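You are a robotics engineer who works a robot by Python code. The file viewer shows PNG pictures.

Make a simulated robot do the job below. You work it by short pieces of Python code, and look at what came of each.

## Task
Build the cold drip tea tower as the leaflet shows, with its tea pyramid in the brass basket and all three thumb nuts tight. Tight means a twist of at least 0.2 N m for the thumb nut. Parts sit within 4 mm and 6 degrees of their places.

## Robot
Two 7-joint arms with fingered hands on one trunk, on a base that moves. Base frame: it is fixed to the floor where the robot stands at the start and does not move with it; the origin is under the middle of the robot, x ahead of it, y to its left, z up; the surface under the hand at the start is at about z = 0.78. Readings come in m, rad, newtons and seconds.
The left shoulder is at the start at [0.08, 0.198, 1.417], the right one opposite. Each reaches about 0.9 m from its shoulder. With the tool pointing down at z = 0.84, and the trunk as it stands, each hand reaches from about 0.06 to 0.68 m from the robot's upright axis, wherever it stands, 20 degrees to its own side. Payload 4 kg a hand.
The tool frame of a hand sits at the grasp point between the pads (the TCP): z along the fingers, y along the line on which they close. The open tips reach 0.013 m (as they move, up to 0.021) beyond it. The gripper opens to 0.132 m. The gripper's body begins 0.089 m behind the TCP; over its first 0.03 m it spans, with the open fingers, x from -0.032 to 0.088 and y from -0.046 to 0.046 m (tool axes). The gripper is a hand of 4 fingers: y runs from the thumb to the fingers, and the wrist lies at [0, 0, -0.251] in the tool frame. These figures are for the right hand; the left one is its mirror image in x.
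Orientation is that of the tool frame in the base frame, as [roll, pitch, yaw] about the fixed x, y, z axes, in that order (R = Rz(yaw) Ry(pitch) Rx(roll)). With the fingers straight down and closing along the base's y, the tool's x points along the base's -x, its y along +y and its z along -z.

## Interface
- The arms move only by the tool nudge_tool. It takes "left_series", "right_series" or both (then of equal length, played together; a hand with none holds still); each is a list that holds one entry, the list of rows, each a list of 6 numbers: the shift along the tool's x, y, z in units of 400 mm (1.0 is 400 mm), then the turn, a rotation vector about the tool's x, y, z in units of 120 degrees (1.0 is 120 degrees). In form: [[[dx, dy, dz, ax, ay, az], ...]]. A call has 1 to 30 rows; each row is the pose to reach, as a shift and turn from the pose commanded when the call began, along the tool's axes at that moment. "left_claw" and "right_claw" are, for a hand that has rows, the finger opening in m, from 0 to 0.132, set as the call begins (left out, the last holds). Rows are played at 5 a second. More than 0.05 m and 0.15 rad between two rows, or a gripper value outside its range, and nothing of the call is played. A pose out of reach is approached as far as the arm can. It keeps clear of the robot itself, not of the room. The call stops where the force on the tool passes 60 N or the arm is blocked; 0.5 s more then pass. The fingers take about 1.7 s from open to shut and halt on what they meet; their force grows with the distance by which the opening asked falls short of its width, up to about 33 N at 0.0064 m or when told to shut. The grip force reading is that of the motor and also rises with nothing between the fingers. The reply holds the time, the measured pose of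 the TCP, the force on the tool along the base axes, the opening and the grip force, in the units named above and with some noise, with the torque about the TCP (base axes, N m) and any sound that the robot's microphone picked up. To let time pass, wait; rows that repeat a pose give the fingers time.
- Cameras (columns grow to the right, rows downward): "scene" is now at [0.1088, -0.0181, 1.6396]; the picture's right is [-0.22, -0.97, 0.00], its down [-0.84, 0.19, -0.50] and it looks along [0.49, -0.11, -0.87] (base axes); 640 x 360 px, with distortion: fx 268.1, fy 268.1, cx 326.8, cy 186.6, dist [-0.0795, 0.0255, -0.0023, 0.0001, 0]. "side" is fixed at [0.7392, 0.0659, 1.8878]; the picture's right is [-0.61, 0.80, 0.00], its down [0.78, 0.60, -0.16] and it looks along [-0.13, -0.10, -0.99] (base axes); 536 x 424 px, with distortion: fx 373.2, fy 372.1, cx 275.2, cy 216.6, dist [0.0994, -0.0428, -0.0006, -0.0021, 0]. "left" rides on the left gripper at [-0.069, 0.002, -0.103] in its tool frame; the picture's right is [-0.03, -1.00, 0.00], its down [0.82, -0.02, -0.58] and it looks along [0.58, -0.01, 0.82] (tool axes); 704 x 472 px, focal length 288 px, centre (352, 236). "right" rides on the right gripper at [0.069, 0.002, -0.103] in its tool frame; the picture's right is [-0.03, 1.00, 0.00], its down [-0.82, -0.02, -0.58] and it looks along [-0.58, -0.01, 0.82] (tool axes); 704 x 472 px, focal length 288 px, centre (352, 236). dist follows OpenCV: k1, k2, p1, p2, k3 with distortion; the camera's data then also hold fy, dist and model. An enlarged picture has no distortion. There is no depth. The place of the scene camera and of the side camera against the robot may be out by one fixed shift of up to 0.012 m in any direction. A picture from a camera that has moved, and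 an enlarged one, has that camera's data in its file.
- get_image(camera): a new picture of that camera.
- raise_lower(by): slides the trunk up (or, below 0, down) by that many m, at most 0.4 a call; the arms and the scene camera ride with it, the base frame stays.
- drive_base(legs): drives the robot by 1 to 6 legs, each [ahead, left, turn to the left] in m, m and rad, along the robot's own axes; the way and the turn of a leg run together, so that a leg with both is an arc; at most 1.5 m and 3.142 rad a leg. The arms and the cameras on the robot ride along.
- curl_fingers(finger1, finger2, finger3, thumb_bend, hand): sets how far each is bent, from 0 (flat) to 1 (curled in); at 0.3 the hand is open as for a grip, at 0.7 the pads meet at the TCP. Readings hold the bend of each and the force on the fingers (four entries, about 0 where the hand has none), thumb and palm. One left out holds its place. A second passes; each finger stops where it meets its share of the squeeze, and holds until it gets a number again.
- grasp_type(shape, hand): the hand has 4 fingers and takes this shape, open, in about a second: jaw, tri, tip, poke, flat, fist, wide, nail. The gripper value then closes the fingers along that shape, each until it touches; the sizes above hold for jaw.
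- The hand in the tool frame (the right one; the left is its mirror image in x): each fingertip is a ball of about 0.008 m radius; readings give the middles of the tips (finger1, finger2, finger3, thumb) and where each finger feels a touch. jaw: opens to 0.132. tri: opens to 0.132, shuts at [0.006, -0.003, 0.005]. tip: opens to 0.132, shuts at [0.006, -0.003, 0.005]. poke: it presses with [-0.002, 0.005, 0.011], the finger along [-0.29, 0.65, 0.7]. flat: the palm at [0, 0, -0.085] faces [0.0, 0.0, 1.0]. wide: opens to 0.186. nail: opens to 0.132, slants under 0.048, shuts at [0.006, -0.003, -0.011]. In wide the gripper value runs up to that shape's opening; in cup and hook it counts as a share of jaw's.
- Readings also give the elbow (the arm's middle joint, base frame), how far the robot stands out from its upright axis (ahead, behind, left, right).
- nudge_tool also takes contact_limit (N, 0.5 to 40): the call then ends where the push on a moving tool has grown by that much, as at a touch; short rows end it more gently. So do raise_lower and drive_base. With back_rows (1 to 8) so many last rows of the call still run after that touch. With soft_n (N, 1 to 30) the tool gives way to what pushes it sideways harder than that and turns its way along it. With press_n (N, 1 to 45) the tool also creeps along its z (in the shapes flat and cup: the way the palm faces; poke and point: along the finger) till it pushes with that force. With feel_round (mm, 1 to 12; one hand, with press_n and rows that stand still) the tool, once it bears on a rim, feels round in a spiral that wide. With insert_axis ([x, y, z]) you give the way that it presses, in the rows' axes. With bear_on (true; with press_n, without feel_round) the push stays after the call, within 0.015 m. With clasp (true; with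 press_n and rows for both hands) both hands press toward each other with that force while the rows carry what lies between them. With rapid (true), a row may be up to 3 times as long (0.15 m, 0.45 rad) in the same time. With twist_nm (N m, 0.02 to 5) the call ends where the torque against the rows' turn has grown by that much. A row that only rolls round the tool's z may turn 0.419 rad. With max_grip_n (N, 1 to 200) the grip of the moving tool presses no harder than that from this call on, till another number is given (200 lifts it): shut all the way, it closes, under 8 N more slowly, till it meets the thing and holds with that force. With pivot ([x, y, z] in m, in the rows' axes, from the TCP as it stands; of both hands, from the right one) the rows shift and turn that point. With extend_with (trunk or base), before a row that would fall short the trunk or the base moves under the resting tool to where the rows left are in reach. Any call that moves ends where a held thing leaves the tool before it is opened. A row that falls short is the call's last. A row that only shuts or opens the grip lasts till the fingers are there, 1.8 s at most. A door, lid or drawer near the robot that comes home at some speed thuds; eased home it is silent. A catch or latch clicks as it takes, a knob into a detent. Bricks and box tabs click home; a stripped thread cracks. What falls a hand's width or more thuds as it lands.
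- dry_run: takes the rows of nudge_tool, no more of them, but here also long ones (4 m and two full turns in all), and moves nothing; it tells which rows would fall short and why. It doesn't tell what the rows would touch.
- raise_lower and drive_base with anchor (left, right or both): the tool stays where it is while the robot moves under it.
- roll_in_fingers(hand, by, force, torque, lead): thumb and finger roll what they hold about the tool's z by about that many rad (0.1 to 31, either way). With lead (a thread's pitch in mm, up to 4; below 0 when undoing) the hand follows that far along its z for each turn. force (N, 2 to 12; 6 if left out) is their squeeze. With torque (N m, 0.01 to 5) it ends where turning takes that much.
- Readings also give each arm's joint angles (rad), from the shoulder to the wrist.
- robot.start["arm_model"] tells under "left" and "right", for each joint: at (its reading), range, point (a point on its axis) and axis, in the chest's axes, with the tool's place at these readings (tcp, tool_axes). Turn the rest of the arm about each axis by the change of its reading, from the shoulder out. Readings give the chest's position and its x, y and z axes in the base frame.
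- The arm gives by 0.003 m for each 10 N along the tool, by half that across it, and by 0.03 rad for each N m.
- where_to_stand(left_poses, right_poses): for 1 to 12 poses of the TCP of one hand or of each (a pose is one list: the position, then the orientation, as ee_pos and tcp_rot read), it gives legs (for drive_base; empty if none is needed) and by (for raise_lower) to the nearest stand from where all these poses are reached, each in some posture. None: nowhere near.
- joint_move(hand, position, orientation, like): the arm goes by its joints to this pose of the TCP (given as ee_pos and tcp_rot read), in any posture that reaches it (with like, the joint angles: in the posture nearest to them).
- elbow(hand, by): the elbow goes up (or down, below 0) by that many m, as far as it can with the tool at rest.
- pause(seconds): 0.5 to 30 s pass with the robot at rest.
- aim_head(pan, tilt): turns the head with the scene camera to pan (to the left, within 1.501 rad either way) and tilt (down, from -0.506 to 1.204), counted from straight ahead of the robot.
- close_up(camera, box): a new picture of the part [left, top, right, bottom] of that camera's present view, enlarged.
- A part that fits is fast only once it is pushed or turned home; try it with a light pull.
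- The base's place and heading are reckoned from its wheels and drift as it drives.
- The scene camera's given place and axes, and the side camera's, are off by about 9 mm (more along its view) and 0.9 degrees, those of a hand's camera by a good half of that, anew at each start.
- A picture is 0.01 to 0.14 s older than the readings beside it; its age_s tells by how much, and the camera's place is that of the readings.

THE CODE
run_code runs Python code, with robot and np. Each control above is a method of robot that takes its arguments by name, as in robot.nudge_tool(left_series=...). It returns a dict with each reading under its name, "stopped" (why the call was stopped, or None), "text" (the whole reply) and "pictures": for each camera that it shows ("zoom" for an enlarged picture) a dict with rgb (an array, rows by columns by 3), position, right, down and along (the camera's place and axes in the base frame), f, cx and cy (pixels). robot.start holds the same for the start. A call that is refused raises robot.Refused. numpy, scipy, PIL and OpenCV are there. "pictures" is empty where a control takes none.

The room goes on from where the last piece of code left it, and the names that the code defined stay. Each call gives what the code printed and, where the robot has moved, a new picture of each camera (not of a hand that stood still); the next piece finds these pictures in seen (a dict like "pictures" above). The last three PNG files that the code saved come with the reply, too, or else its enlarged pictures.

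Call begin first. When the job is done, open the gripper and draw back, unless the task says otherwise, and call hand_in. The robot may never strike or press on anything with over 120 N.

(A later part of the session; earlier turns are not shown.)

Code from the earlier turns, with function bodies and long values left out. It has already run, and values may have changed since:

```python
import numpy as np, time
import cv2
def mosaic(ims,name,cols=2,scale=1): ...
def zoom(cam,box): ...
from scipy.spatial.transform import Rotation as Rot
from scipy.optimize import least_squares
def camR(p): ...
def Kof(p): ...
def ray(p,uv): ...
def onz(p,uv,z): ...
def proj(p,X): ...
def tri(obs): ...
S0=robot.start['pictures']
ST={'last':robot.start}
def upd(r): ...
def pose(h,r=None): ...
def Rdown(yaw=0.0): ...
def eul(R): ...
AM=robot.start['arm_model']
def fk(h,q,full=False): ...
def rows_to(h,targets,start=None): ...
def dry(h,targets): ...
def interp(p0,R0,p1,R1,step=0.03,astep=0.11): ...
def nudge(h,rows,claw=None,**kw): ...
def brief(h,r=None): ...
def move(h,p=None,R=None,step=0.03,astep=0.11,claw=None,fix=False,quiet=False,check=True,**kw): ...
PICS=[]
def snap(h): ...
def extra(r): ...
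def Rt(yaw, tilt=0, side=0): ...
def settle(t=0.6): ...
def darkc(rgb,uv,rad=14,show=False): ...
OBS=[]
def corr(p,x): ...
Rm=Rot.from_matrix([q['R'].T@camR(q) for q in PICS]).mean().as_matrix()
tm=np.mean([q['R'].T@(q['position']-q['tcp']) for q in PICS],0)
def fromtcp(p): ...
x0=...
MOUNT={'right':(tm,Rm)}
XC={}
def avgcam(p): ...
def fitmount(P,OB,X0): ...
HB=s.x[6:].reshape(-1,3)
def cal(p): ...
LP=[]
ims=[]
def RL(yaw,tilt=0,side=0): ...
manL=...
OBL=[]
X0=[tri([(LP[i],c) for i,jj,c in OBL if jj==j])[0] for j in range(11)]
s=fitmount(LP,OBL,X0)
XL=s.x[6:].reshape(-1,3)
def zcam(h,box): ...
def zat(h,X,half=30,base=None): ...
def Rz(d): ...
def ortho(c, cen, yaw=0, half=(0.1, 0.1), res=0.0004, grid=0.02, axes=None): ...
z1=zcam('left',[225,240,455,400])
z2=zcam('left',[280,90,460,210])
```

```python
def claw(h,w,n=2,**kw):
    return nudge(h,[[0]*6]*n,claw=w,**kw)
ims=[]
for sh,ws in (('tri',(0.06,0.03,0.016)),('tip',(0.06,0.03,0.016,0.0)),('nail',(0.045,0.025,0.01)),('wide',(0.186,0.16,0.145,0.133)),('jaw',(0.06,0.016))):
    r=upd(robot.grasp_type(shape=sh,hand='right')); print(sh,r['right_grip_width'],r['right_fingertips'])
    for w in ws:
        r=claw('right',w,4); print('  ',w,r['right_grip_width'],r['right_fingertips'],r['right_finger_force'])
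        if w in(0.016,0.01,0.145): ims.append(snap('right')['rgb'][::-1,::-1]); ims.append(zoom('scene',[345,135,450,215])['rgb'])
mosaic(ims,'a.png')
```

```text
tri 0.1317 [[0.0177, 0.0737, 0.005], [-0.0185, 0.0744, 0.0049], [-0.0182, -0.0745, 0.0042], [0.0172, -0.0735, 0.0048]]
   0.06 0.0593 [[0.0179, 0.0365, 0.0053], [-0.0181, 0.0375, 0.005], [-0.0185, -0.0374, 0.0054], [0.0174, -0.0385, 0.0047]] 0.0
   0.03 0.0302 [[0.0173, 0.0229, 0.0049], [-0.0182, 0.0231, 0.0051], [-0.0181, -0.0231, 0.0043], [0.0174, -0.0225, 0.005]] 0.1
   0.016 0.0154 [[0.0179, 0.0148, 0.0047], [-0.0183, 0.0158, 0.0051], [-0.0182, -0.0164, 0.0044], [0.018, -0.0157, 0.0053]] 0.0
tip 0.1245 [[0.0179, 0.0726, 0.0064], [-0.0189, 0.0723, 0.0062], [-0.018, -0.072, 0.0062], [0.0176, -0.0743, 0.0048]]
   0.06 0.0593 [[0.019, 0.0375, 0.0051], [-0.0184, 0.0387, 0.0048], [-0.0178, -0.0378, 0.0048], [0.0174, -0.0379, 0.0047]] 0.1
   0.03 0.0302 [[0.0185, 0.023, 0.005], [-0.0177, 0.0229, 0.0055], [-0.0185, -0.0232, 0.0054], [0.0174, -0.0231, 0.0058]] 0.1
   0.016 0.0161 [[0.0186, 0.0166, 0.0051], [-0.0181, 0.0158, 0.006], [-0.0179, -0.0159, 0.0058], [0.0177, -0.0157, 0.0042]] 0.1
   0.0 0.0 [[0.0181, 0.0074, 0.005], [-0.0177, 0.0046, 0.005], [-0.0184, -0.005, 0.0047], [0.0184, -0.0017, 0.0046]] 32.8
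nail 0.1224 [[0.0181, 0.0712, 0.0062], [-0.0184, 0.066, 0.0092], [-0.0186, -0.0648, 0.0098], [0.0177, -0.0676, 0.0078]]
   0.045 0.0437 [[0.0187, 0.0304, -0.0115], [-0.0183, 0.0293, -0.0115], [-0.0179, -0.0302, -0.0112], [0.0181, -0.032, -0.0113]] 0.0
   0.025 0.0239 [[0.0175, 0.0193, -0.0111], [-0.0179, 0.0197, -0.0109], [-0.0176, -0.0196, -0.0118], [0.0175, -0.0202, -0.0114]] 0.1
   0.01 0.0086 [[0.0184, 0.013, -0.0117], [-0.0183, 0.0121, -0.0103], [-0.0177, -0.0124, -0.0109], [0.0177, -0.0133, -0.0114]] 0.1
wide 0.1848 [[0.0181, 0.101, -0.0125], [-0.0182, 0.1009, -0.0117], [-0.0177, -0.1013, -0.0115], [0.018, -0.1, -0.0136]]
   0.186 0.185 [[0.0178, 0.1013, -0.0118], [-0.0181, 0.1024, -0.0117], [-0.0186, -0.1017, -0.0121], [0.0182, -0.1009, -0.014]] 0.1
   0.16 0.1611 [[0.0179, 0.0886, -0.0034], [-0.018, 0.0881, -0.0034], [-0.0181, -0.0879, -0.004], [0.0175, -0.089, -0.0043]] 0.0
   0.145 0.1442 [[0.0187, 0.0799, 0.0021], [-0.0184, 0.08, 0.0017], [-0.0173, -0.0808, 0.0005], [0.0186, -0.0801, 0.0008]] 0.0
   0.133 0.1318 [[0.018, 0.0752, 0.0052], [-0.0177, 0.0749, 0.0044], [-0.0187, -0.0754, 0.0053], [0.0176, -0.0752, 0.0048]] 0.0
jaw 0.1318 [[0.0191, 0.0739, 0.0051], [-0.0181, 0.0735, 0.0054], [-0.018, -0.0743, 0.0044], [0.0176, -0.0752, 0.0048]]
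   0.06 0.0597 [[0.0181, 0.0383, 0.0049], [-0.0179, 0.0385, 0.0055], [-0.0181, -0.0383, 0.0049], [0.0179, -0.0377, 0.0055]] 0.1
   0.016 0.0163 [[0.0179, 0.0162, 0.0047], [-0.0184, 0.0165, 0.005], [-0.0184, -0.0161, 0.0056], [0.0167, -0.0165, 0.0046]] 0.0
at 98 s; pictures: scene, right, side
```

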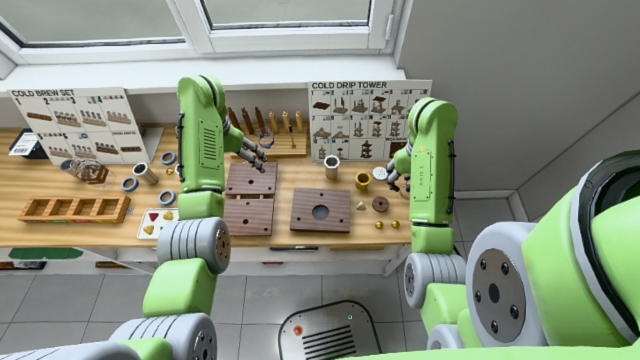

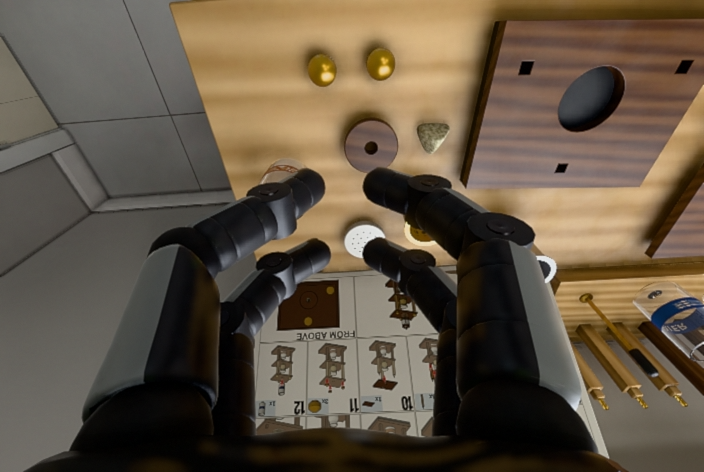

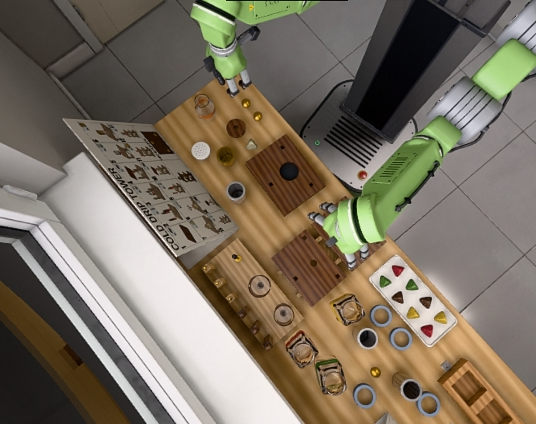

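View /workdir/runs/start0/a.png

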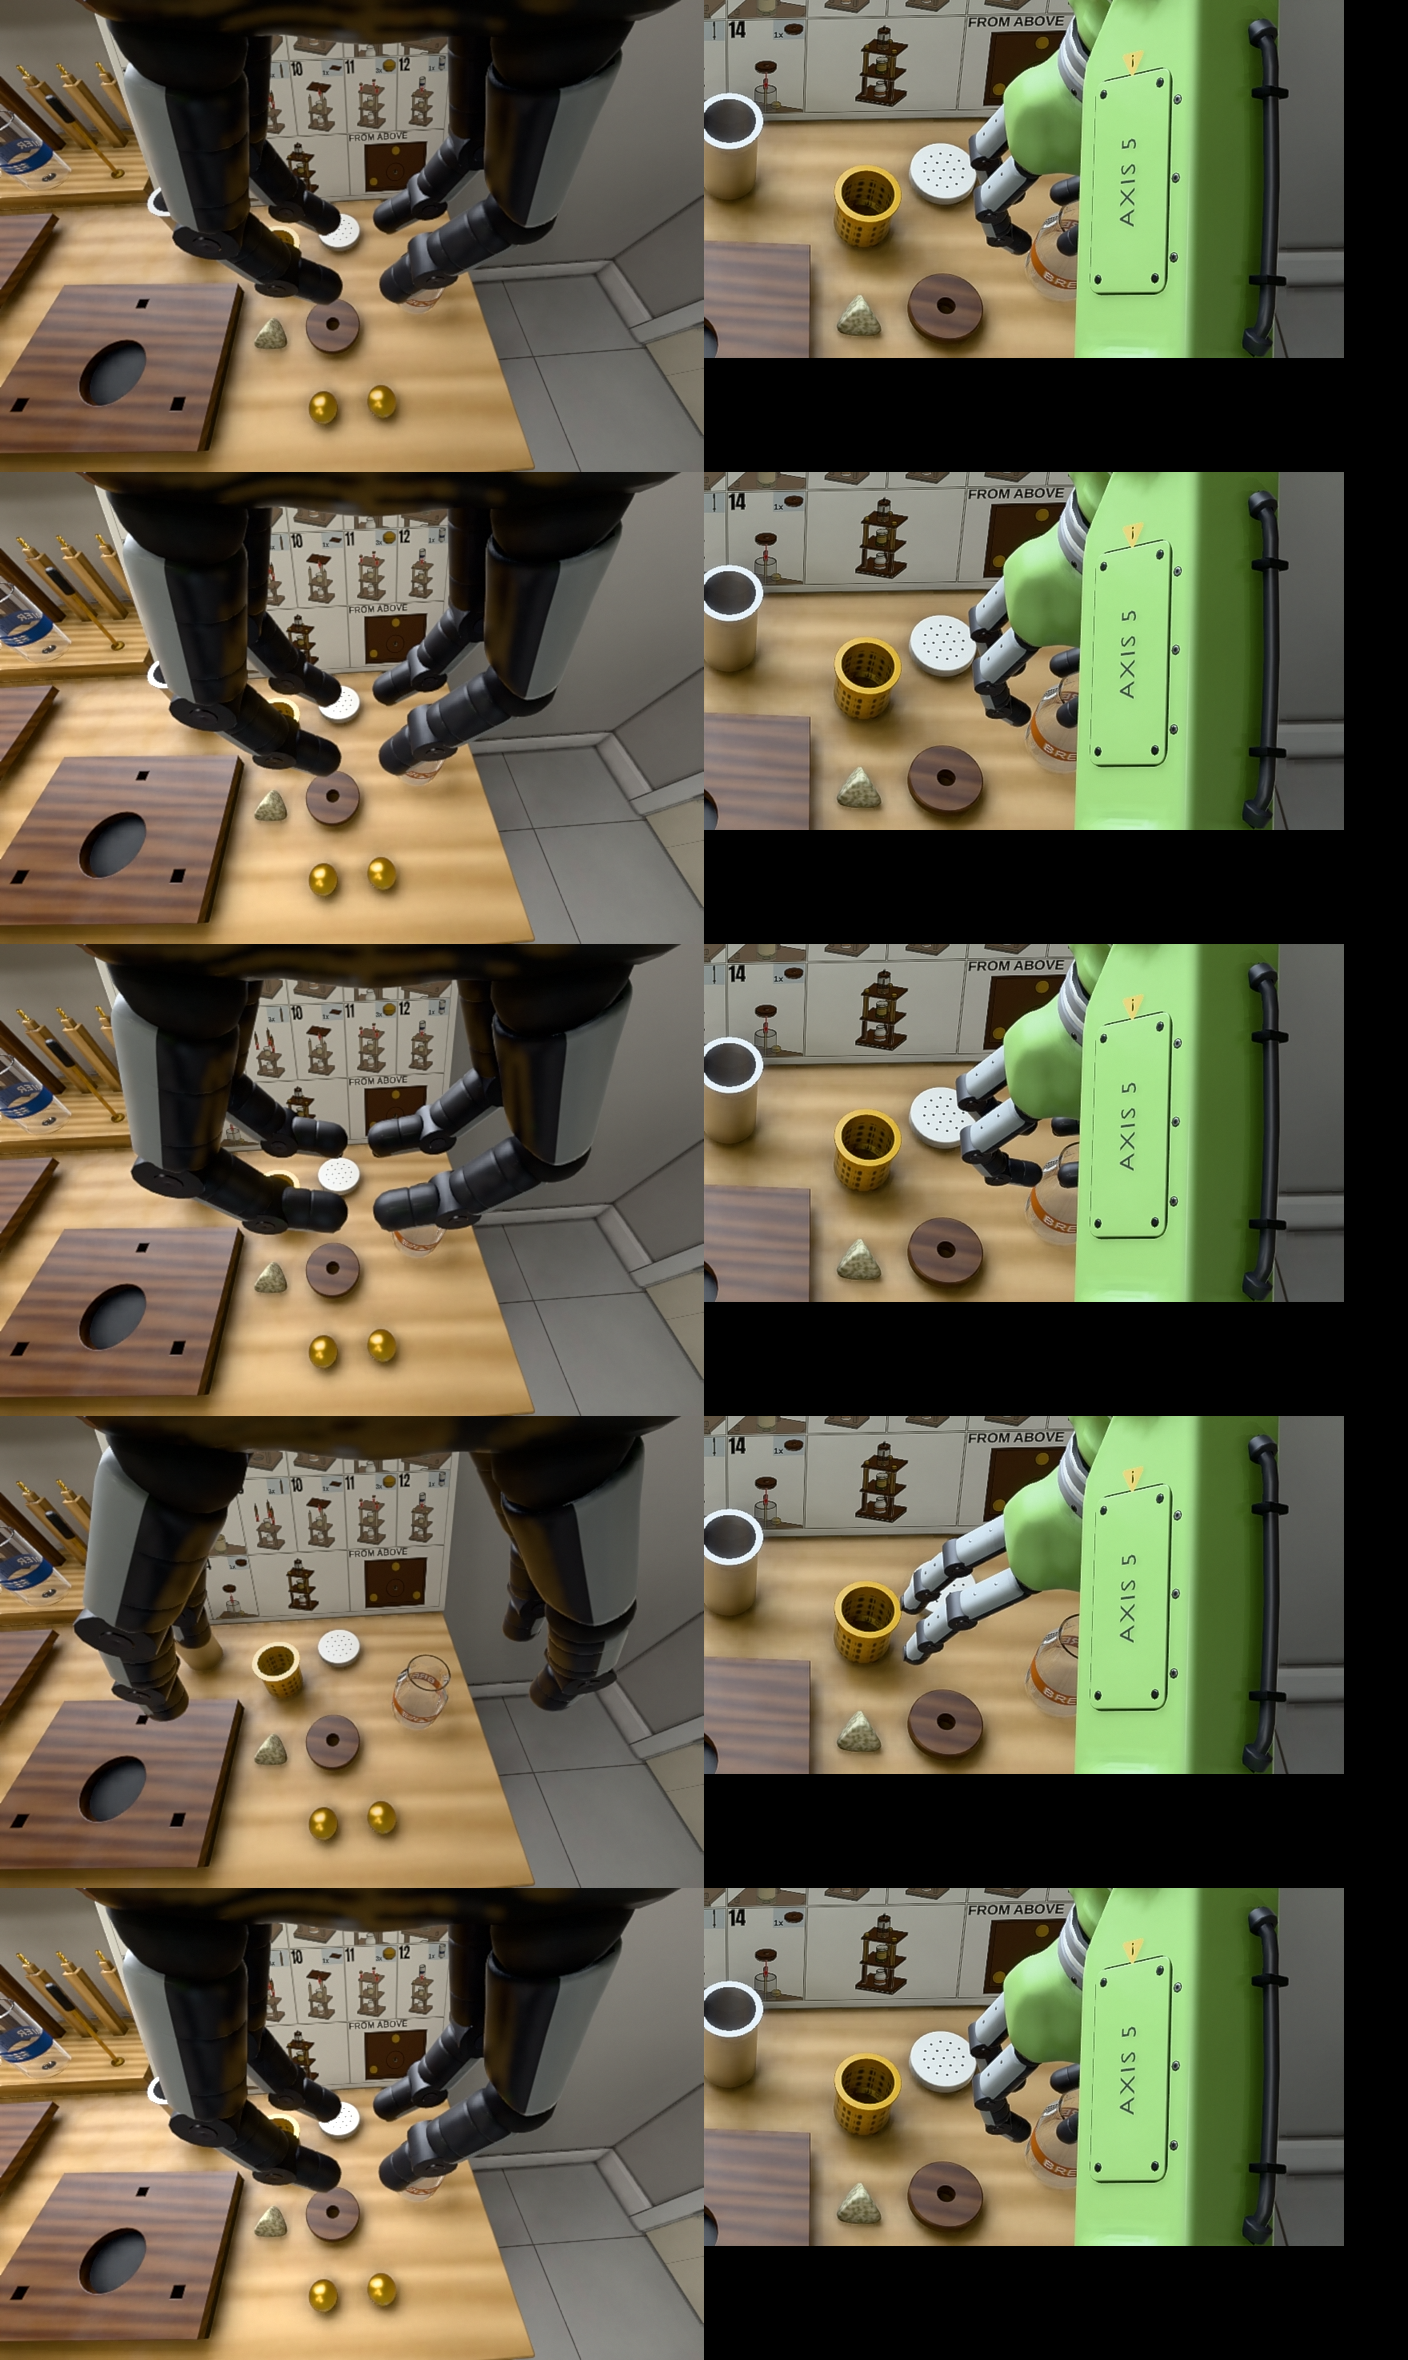

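```python
claw('right',0.132)
_n=[0]
def show(ims,cols=2,scale=1):
    _n[0]+=1; mosaic(ims,'m%03d.png'%_n[0],cols,scale)
def flip(c):
    # turn a hand picture upright; the camera data follow
    q=dict(c); H,W=c['rgb'].shape[:2]; q['rgb']=np.ascontiguousarray(c['rgb'][::-1,::-1]); q['right']=-np.array(c['right']); q['down']=-np.array(c['down']); q['cx']=W-1-c['cx']; q['cy']=H-1-c['cy']; return q
V=[]
for P,R in [((0.66,0.13,0.99),RL(-13,20)),((0.64,0.02,1.0),RL(12,20)),((0.70,0.22,1.0),RL(-45,20))]:
    move('left',P,R); settle(); b=cal(snap('left')); V.append(flip(b)); V.append(flip(zat('left',(0.84,0.11,0.88),90,b)))
show([v['rgb'] for v in V])
```

```text
l p [0.6592 0.1289 0.9912] rpy [179.9 -19.8 -13.1] F [0.2, -0.9, 0.5] T [-0.02, -0.01, -0.04] w 0.1319 g 0.1 stop None
l p [0.6383 0.022  0.9968] rpy [-179.6  -19.9   11.9] F [-0.1, 0.0, -0.4] T [-0.01, -0.03, 0.01] w 0.1319 g 0.1 stop None
l p [0.7017 0.2201 1.0017] rpy [179.8 -20.2 -44.7] F [-0.2, -0.2, -1.1] T [0.02, 0.01, 0.01] w 0.1319 g 0.0 stop None
at 107 s; pictures: scene, right, left, side, m001.png
```

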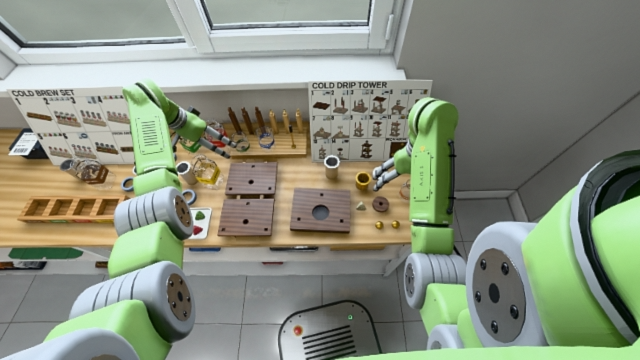

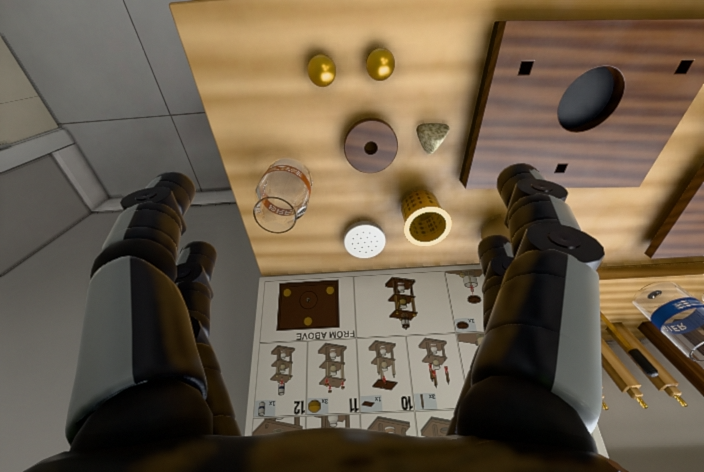

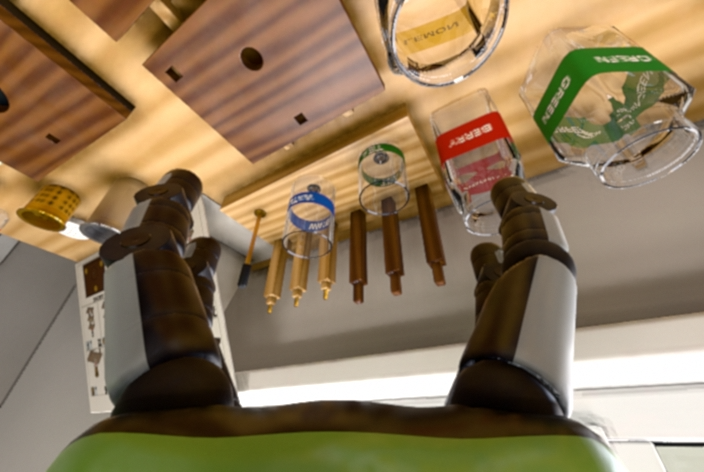

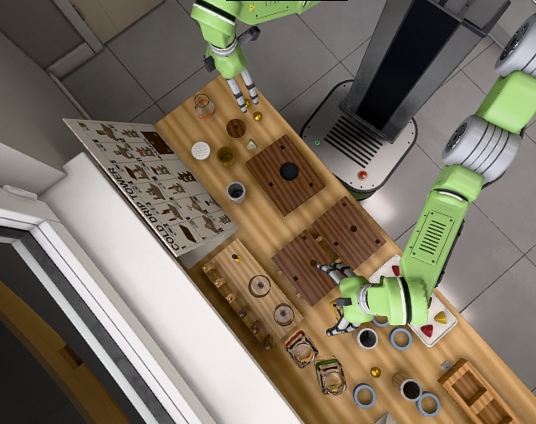

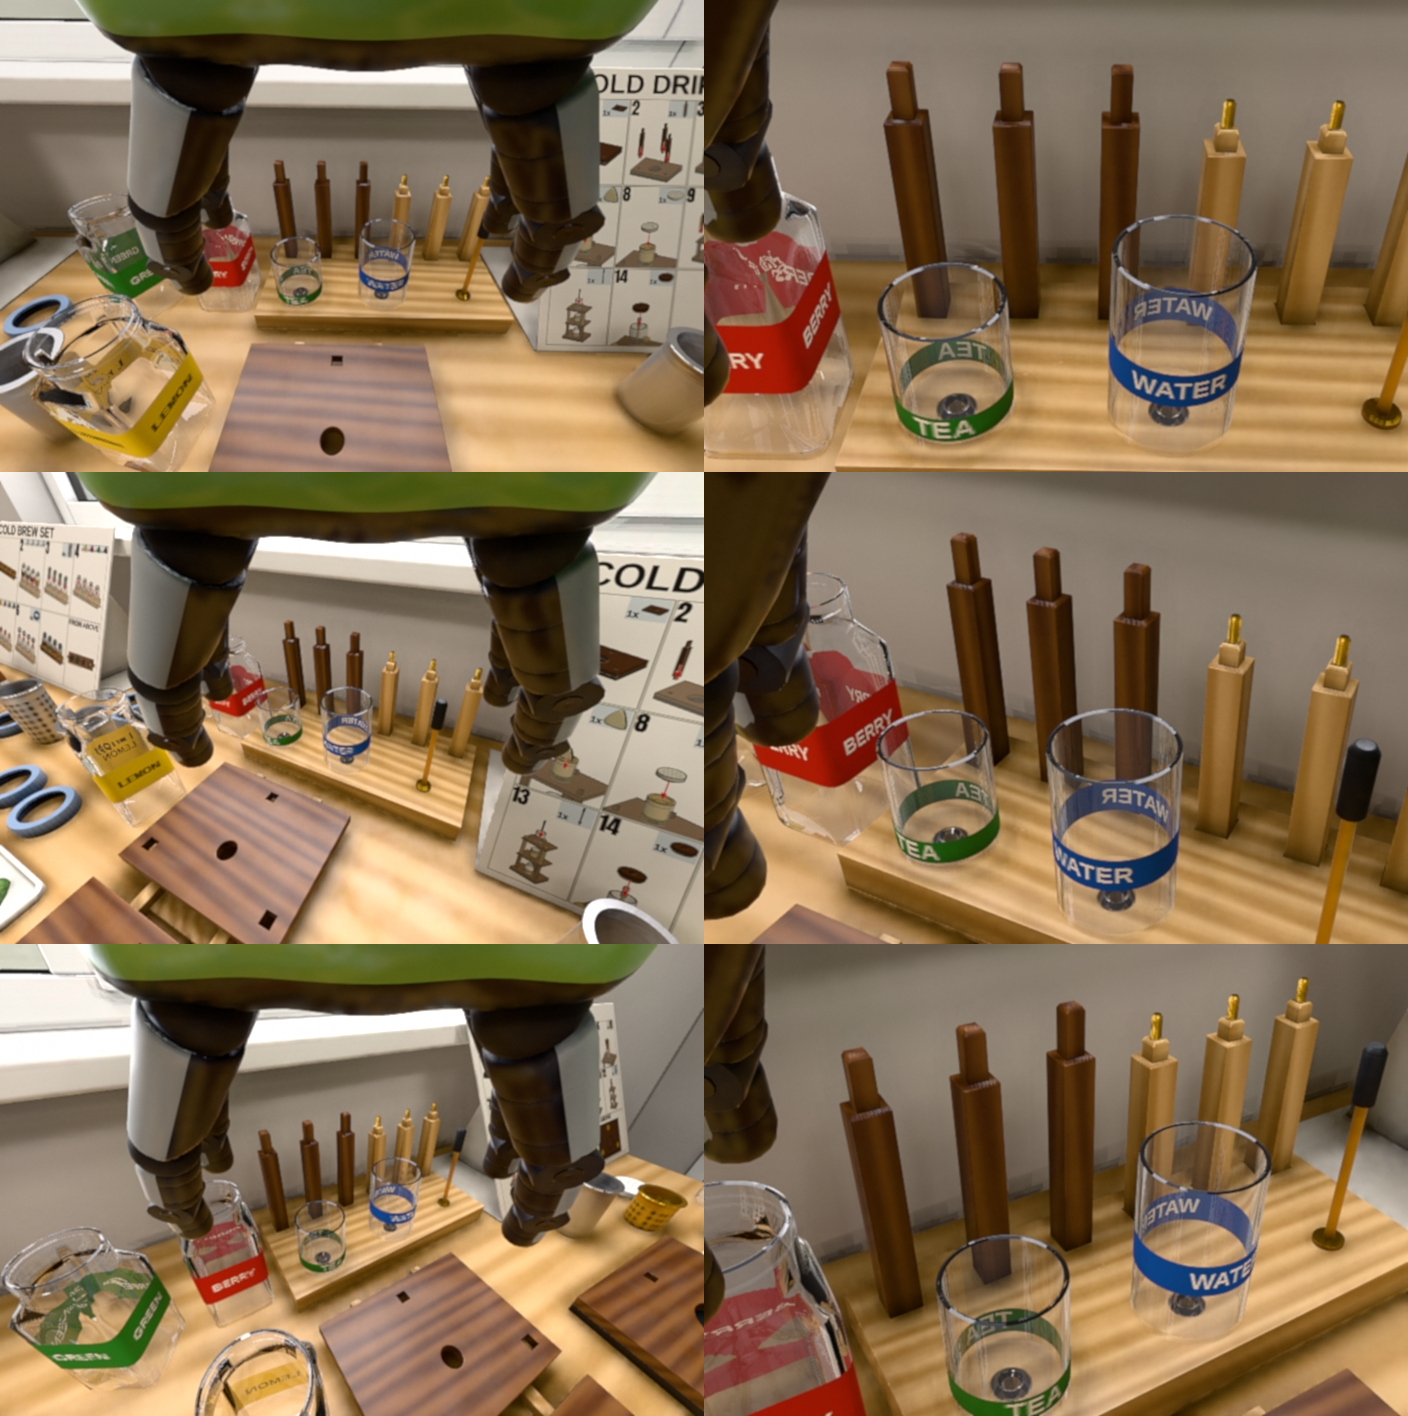

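```python
def T3(l,views):
    return tri([(views[i],(uv[0]%704,uv[1]%472)) for i,uv in enumerate(l) if uv is not None])
Z=[V[1],V[3],V[5]]
CY=-12.8; RC=Rz(CY)
def uvz(X): return RC.T@np.array(X)
F={'D1':[(899,65),(963,537),(854,1052)],'D2':[(1011,66),(1046,551),(969,1027)],'D3':[(1122,68),(1137,567),(1070,1006)],
'L1':[(1229,101),(1235,616),(1157,1014)],'L2':[(1339,102),(1343,636),(1233,995)],
'D1 sh FL':[(884,123),(946,587),(860,1121)],'D1 sh FR':[(924,123),(977,593),(892,1107)],'D3 sh FL':[(1100,125),(1114,628),(1070,1064)],'D3 sh FR':[(1140,125),(1150,635),(1096,1053)],
'L1 sh FL':[(1204,155),(1205,670),(1153,1074)],'L1 sh FR':[(1245,156),(1244,679),(1177,1064)],
'D2 bot FR':[(1037,318),(1073,787),(1011,1271)],'L2 bot FL':[(1281,323),(1283,855),None],'L2 bot FR':[(1315,324),(1319,865),None],
'tea rim':[(944,299),(935,739),(1003,1278)],'water rim':[(1185,252),(1114,745),(1207,1155)],'needle top':[None,(1365,746),(1376,1047)],'tea noz':[(956,405),(951,836),(1011,1382)],'water noz':[(1168,411),(1116,897),(1187,1302)]}
PT={}
for k,l in F.items():
    X,e=T3(l,Z); PT[k]=X; print(k,X,uvz(X),e)
W=[V[0],V[2],V[4]]
for k,l in {'stand FL':[(256,316),(241,745),(296,1301)],'stand FR':[(514,320),(463,826),(484,1208)],'stand FR bot':[(508,333),(459,840),None],'needle foot':[(464,295),(424,786),(443,1202)],'L3':[None,(478,668),(435,1103)],'leaf bl':[(538,349),(476,869),None]}.items():
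    X,e=T3(l,W); PT[k]=X; print(k,X,uvz(X),e)
# sill edges, as lines along v
def line_uz(obs):
    A=[];b=[]
    for c,uv in obs:
        o,v=ray(c,uv);o=uvz(o);v=uvz(v);n=np.array([v[2],-v[0]]);n/=np.linalg.norm(n);A.append(n);b.append(n@o[[0,2]])
    return np.linalg.lstsq(np.array(A),np.array(b),rcond=None)[0]
print('sill lower',line_uz([(W[0],(350,107)),(W[1],(350,121)),(W[2],(350,123))]))
print('sill upper with side',line_uz([(W[0],(350,82)),(W[1],(350,97)),(S0['side'],(200,315))]),line_uz([(W[0],(350,82)),(S0['scene'],(200,86))]))
print('wall',uvz(onz(W[0],(350,238),0.78)))
```

```text
D1 [0.8902 0.1722 0.9454] [0.8299 0.3652 0.9454] [0.7, 1.0, 0.7]
D2 [0.8789 0.1233 0.9459] [0.8297 0.3149 0.9459] [0.8, 0.7, 0.4]
D3 [0.8675 0.0747 0.9461] [0.8294 0.265  0.9461] [0.6, 0.3, 0.3]
L1 [0.8565 0.026  0.9315] [0.8294 0.2151 0.9315] [0.3, 0.4, 0.1]
L2 [ 0.8461 -0.0226  0.9319] [0.8301 0.1654 0.9319] [0.7, 0.4, 0.4]
D1 sh FL [0.8791 0.1808 0.9219] [0.8172 0.3711 0.9219] [1.2, 1.2, 0.2]
D1 sh FR [0.8816 0.164  0.9198] [0.8234 0.3552 0.9198] [0.8, 1.8, 1.0]
D3 sh FL [0.8581 0.0842 0.9215] [0.8181 0.2722 0.9215] [2.7, 3.4, 1.4]
D3 sh FR [0.8588 0.0659 0.9201] [0.8228 0.2546 0.9201] [2.0, 3.9, 2.0]
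L1 sh FL [0.8475 0.0376 0.9073] [0.8181 0.2244 0.9073] [2.5, 1.0, 1.6]
L1 sh FR [0.8472 0.0183 0.9056] [0.8221 0.2056 0.9056] [2.0, 1.3, 0.7]
D2 bot FR [0.873  0.1144 0.8033] [0.826  0.305  0.8033] [1.1, 1.0, 0.9]
L2 bot FL [ 0.8369 -0.0122  0.8091] [0.8188 0.1735 0.8091] [0.3, 0.3]
L2 bot FR [ 0.8342 -0.0308  0.8082] [0.8203 0.1547 0.8082] [0.0, 0.0]
tea rim [0.8116 0.1632 0.8708] [0.7553 0.3389 0.8708] [0.8, 0.3, 0.5]
water rim [0.7876 0.0662 0.8991] [0.7534 0.239  0.8991] [0.8, 0.6, 0.3]
needle top [ 0.7672 -0.0308  0.9271] [0.755  0.1399 0.9271] [0.0, 0.0]
tea noz [0.8109 0.1635 0.8078] [0.7545 0.3391 0.8078] [0.6, 0.2, 0.8]
water noz [0.7885 0.0658 0.8077] [0.7544 0.2389 0.8077] [0.3, 0.5, 0.2]
stand FL [0.788  0.2169 0.7996] [0.7204 0.3861 0.7996] [1.8, 1.6, 0.7]
stand FR [ 0.7232 -0.0737  0.8032] [0.7216 0.0884 0.8032] [0.8, 2.7, 3.3]
stand FR bot [ 0.7236 -0.0753  0.7803] [0.7223 0.0869 0.7803] [0.7, 0.7]
needle foot [ 0.7672 -0.0339  0.8066] [0.7557 0.1369 0.8066] [1.4, 0.7, 0.8]
L3 [ 0.8319 -0.0694  0.9327] [0.8266 0.1167 0.9327] [0.4, 0.4]
leaf bl [ 0.6925 -0.0873  0.7888] [0.6947 0.0683 0.7888] [0.4, 0.4]
sill lower [0.7121 1.029 ]
sill upper with side [0.8875 1.0143] [0.8726 1.0241]
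wall [0.9076 0.2794 0.78  ]
at 107 s; pictures: none, as the robot has not moved
```

```python
def xyz(u,v,z): return RC@np.array([u,v,z])
move('left',(0.55,0.15,1.02),RL(-60,25))
move('left',(0.46,0.0,1.02),RL(-90,50))
move('right',(0.46,-0.22,1.0),Rt(-90))
ims=[]
for sh,w in (('jaw',0.018),('jaw',0.03),('jaw',0.06),('jaw',0.10),('nail',0.02),('wide',0.14)):
    if ST['last']['right_shape']!=sh: upd(robot.grasp_type(shape=sh,hand='right'))
    claw('right',w,6); settle(); p,R=pose('right')
    c=zat('left',p-R[:,2]*0.04,110)
    ims.append(ortho(c,p-0.018*R[:,0],half=(0.11,0.11),res=0.0004,grid=0.01,axes=(-R[:,2],-R[:,1]))[:340])
show(ims,2)
upd(robot.grasp_type(shape='jaw',hand='right'))
```

```text
l p [0.5475 0.1512 1.0168] rpy [-179.8  -24.8  -60.2] F [-0.6, 0.1, 0.2] T [0.02, -0.03, -0.01] w 0.1319 g 0.0 stop None
Traceback (most recent call last):
  File "code18", line 3, in <module>
    move('left',(0.46,0.0,1.02),RL(-90,50))
    ~~~~^^^^^^^^^^^^^^^^^^^^^^^^^^^^^^^^^^^
  File "code7", line 21, in move
    if 'every row is in reach' not in d: raise RuntimeError(d)
                                         ^^^^^^^^^^^^^^^^^^^^^
RuntimeError: left hand would fall short: row 3, 4, 5, 6, 7, 8 (row 3: joint 5 at its end (1 is at the shoulder); short by 0.008 m and 0.035 rad; another posture of the arm reaches the last pose; with extend_with the robot looks for a place from which the rows are in reach)
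at 109 s; pictures: scene, left, side
```

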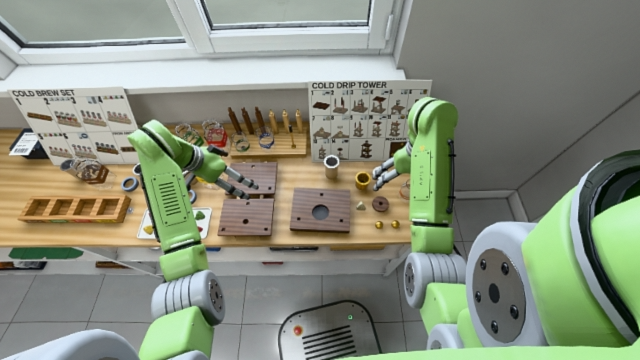

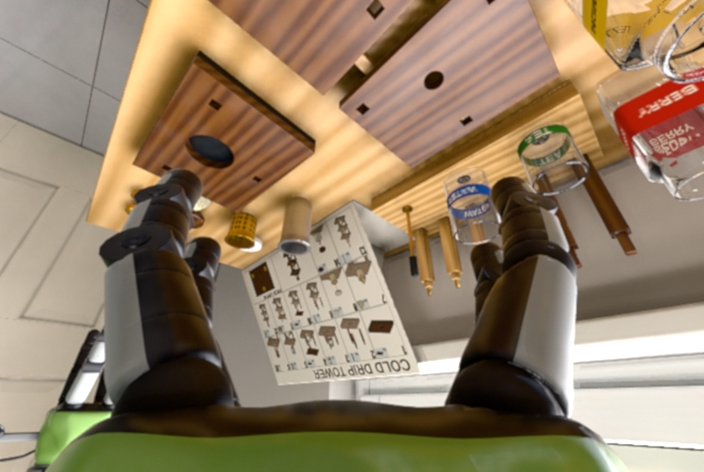

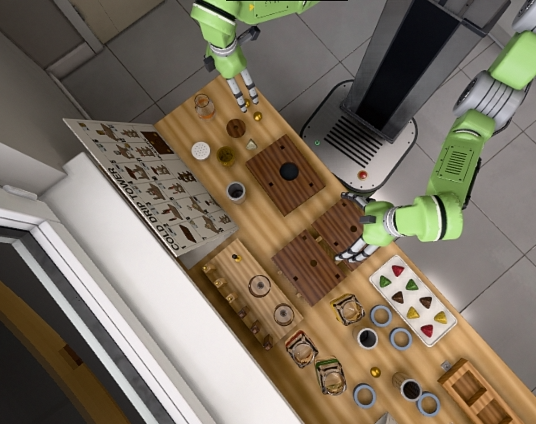

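```python
def chest(r=None):
    r=r or ST['last']; return np.array(r['chest position']),np.array(r['chest axes']).T
def ik(h,p,R,q0,ch=None,w=0.003):
    cp,cR=ch or chest(); pl=cR.T@(np.array(p)-cp); Rl=cR.T@R; rg=np.array(AM[h]['range'])
    q0=np.clip(q0,rg[:,0]+0.021,rg[:,1]-0.021)
    def res(q):
        T,RR=fk(h,q); return np.r_[T-pl,0.2*Rot.from_matrix(Rl.T@RR).as_rotvec(),w*(q-q0)]
    s=least_squares(res,q0,bounds=(rg[:,0]+0.02,rg[:,1]-0.02),max_nfev=40)
    return s.x,np.linalg.norm(s.fun[:6])
def qof(h): return np.array(ST['last'][h+'_joint angles'])
print(qof('left'),qof('right'))
def postures(h,p,R,ch=None):
    out=[]
    for q5,q6 in ((2.1,2.3),(1.0,-2.3),(-1,-2.3),(-2.1,2.3),(0,1),(0,-1)):
        for q7 in (-2,0,2):
            q,e=ik(h,p,R,np.array([0,-0.2,0.6,1.4,q5,q6,q7]),ch)
            if e<0.002 and not any(np.abs(q-o)[4:].max()<0.4 for o in out): out.append(q)
    return out
t=time.time()
for name,p,R in (('down',(0.47,0.1,0.95),RL(-13)),('side',(0.46,0,1.02),RL(-90,50)),('tower45',(0.46,-0.07,0.92),RL(-16,45)),('tower80',(0.46,-0.07,0.92),RL(-16,80)),('tower-106,80',(0.46,-0.07,0.92),RL(-106,80)),('post',xyz(0.83,0.26,0.91),RL(-13,70))):
    print(name,postures('left',p,R))
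print(time.time()-t)
```

```text
[ 0.106 -0.091  0.775  1.297  2.758  2.213 -0.246] [ 0.302 -0.401  1.007  1.382  2.066  2.62   0.456]
down [array([-0.2465,  0.0658,  0.2961,  1.5925,  2.1144,  2.5542,  0.5628]), array([-0.2468, -0.197 ,  0.8404,  1.1958,  0.8584, -2.3264, -0.6924]), array([-0.2469, -0.4433,  1.638 ,  0.3252,  0.5796, -1.8372, -0.971 ]), array([-0.2472, -0.378 ,  1.2929,  0.7691,  2.4384,  2.0738,  0.889 ])]
side [array([-0.0144, -0.1816,  0.6322,  1.4004,  1.6416, -2.16  , -2.1643]), array([-0.0132, -0.5492,  1.6054,  0.4454, -2.8423,  1.8323, -0.6234])]
tower45 [array([-0.8102, -0.234 ,  0.2198,  1.6933,  2.3803,  1.1893,  1.8785]), array([-0.8109, -0.301 ,  0.3521,  1.6093, -0.1219, -1.1682, -0.6064])]
tower80 [array([-0.9545, -0.4176,  0.4638,  1.1339,  1.1511,  0.7906, -2.9378]), array([-0.958 , -0.2763,  0.1521,  1.3534, -1.5143, -0.7869,  0.5331])]
tower-106,80 [array([-0.0667,  0.6844, -0.1302,  0.3664, -2.4952,  1.9892, -1.3343])]
post []
12.81581735610962
at 109 s; pictures: none, as the robot has not moved
```

```python
move('right',(0.55,-0.12,1.0),Rt(-40))
move('right',(0.60,-0.04,0.99),Rt(-68))
ims=[]
for sh,w in (('jaw',0.018),('jaw',0.03),('jaw',0.06),('jaw',0.10),('nail',0.02),('wide',0.14)):
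    if ST['last']['right_shape']!=sh: upd(robot.grasp_type(shape=sh,hand='right'))
    claw('right',w,6); settle(); p,R=pose('right')
    c=zat('left',p-R[:,2]*0.04,100)
    ims.append(ortho(c,p+0.018*R[:,0],half=(0.11,0.11),res=0.00035,grid=0.01,axes=(-R[:,2],-R[:,1]))[:400])
show(ims,2)
upd(robot.grasp_type(shape='jaw',hand='right'))
```

```text
r p [ 0.545  -0.117   1.0011] rpy [-179.9    0.1  140.1] F [-0.3, 0.3, 0.3] T [0.01, -0.01, -0.02] w 0.1321 g 0.1 stop None
r p [ 0.6034 -0.0393  0.9892] rpy [-179.9    0.   112.1] F [0.1, 0.4, 0.4] T [-0.02, 0.0, 0.01] w 0.1321 g 0.0 stop None
at 134 s; pictures: scene, right, side, m002.png
```

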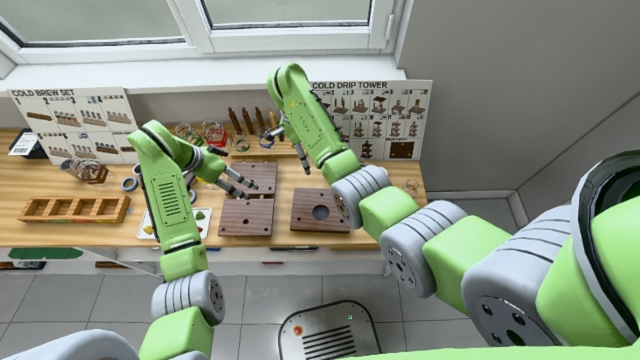

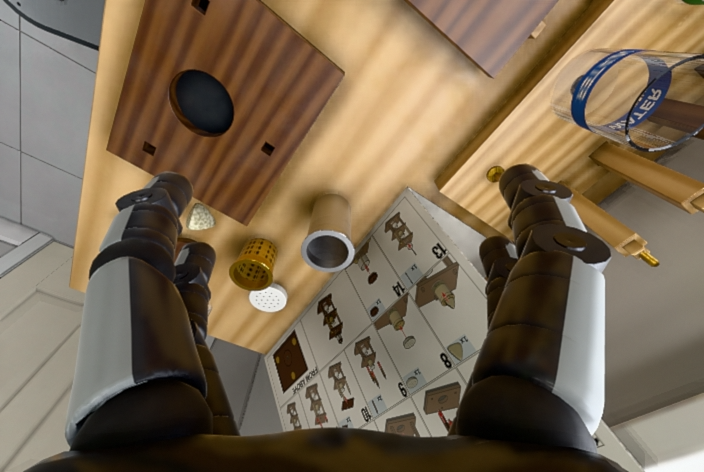

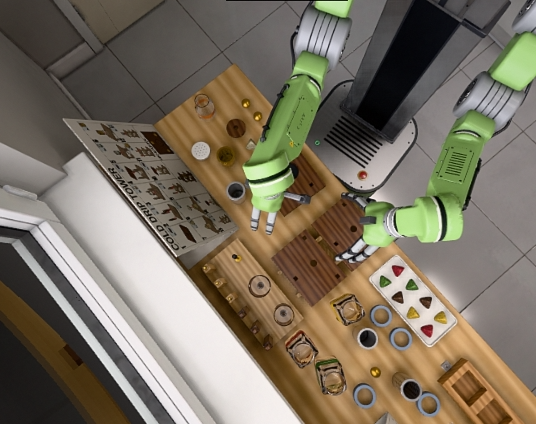

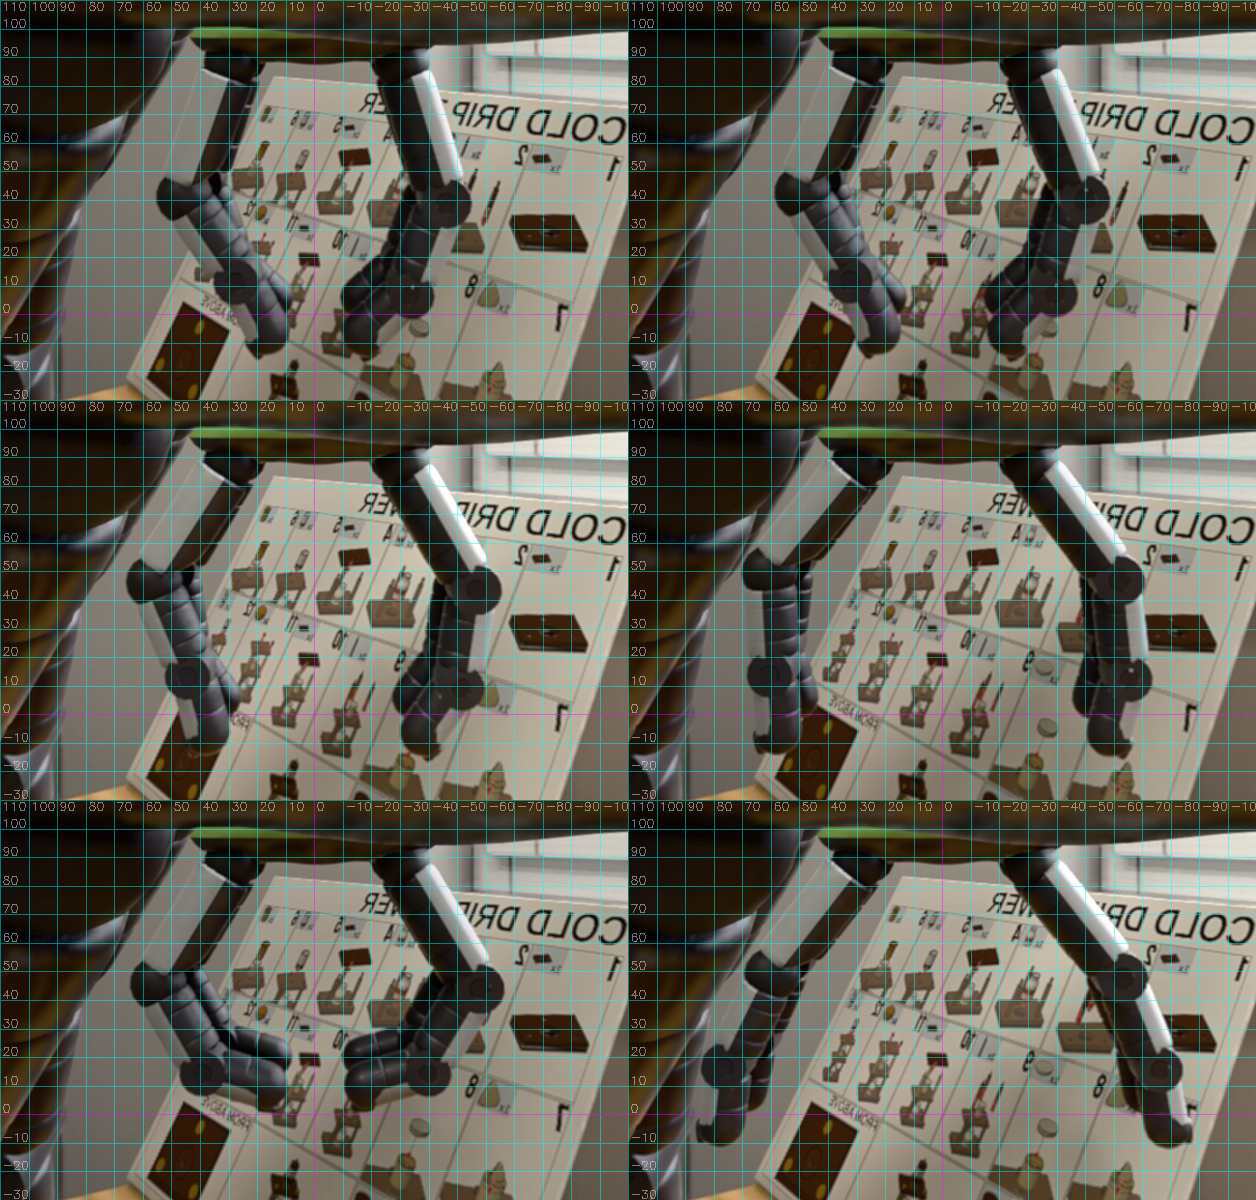

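```python
move('right',(0.50,-0.15,1.0),Rt(-30)); move('right',(0.43,-0.30,1.0),Rt(-15))
cl=cal(snap('left'))
sd=snap('side')
for k in ('D1','L1','L3','needle top','stand FR','stand FL'): print(k,proj(sd,PT[k]))
print(proj(sd,XL))
za=zoom('side',[165,225,275,312]); zb=zoom('side',[235,290,345,377]); zc=zoom('side',[245,130,355,217]); zd=zoom('side',[280,200,390,287])
show([za['rgb'],zb['rgb'],zc['rgb'],zd['rgb']])
zl=zcam('left',[290,180,470,400]); show([zl['rgb']],1)
```

```text
r p [ 0.4996 -0.1488  1.0006] rpy [-179.9   -0.1  150.1] F [-0.6, 1.2, 0.9] T [0.01, -0.02, 0.02] w 0.1317 g 0.2 stop None
r p [ 0.4312 -0.3034  1.0006] rpy [179.5   0.1 165.1] F [-0.3, 0.0, 0.2] T [0.02, 0.02, -0.01] w 0.1317 g 0.0 stop None
D1 [272.1659 356.894 ]
L1 [233.702  306.3905]
L3 [210.0099 274.8567]
needle top [238.3273 263.5926]
stand FR [240.3044 244.0915]
stand FL [307.4744 325.4134]
[[286.7578 152.8723]
 [315.2669 190.3501]
 [274.7607 190.1805]
 [348.7027 209.9929]
 [382.5195 247.0698]
 [340.8051 249.6632]
 [358.1113 234.6072]
 [308.8771 243.8997]
 [341.8867 283.0429]
 [299.5506 285.5388]
 [318.0187 269.3357]]
at 138 s; pictures: scene, right, side, m003.png, m004.png
```

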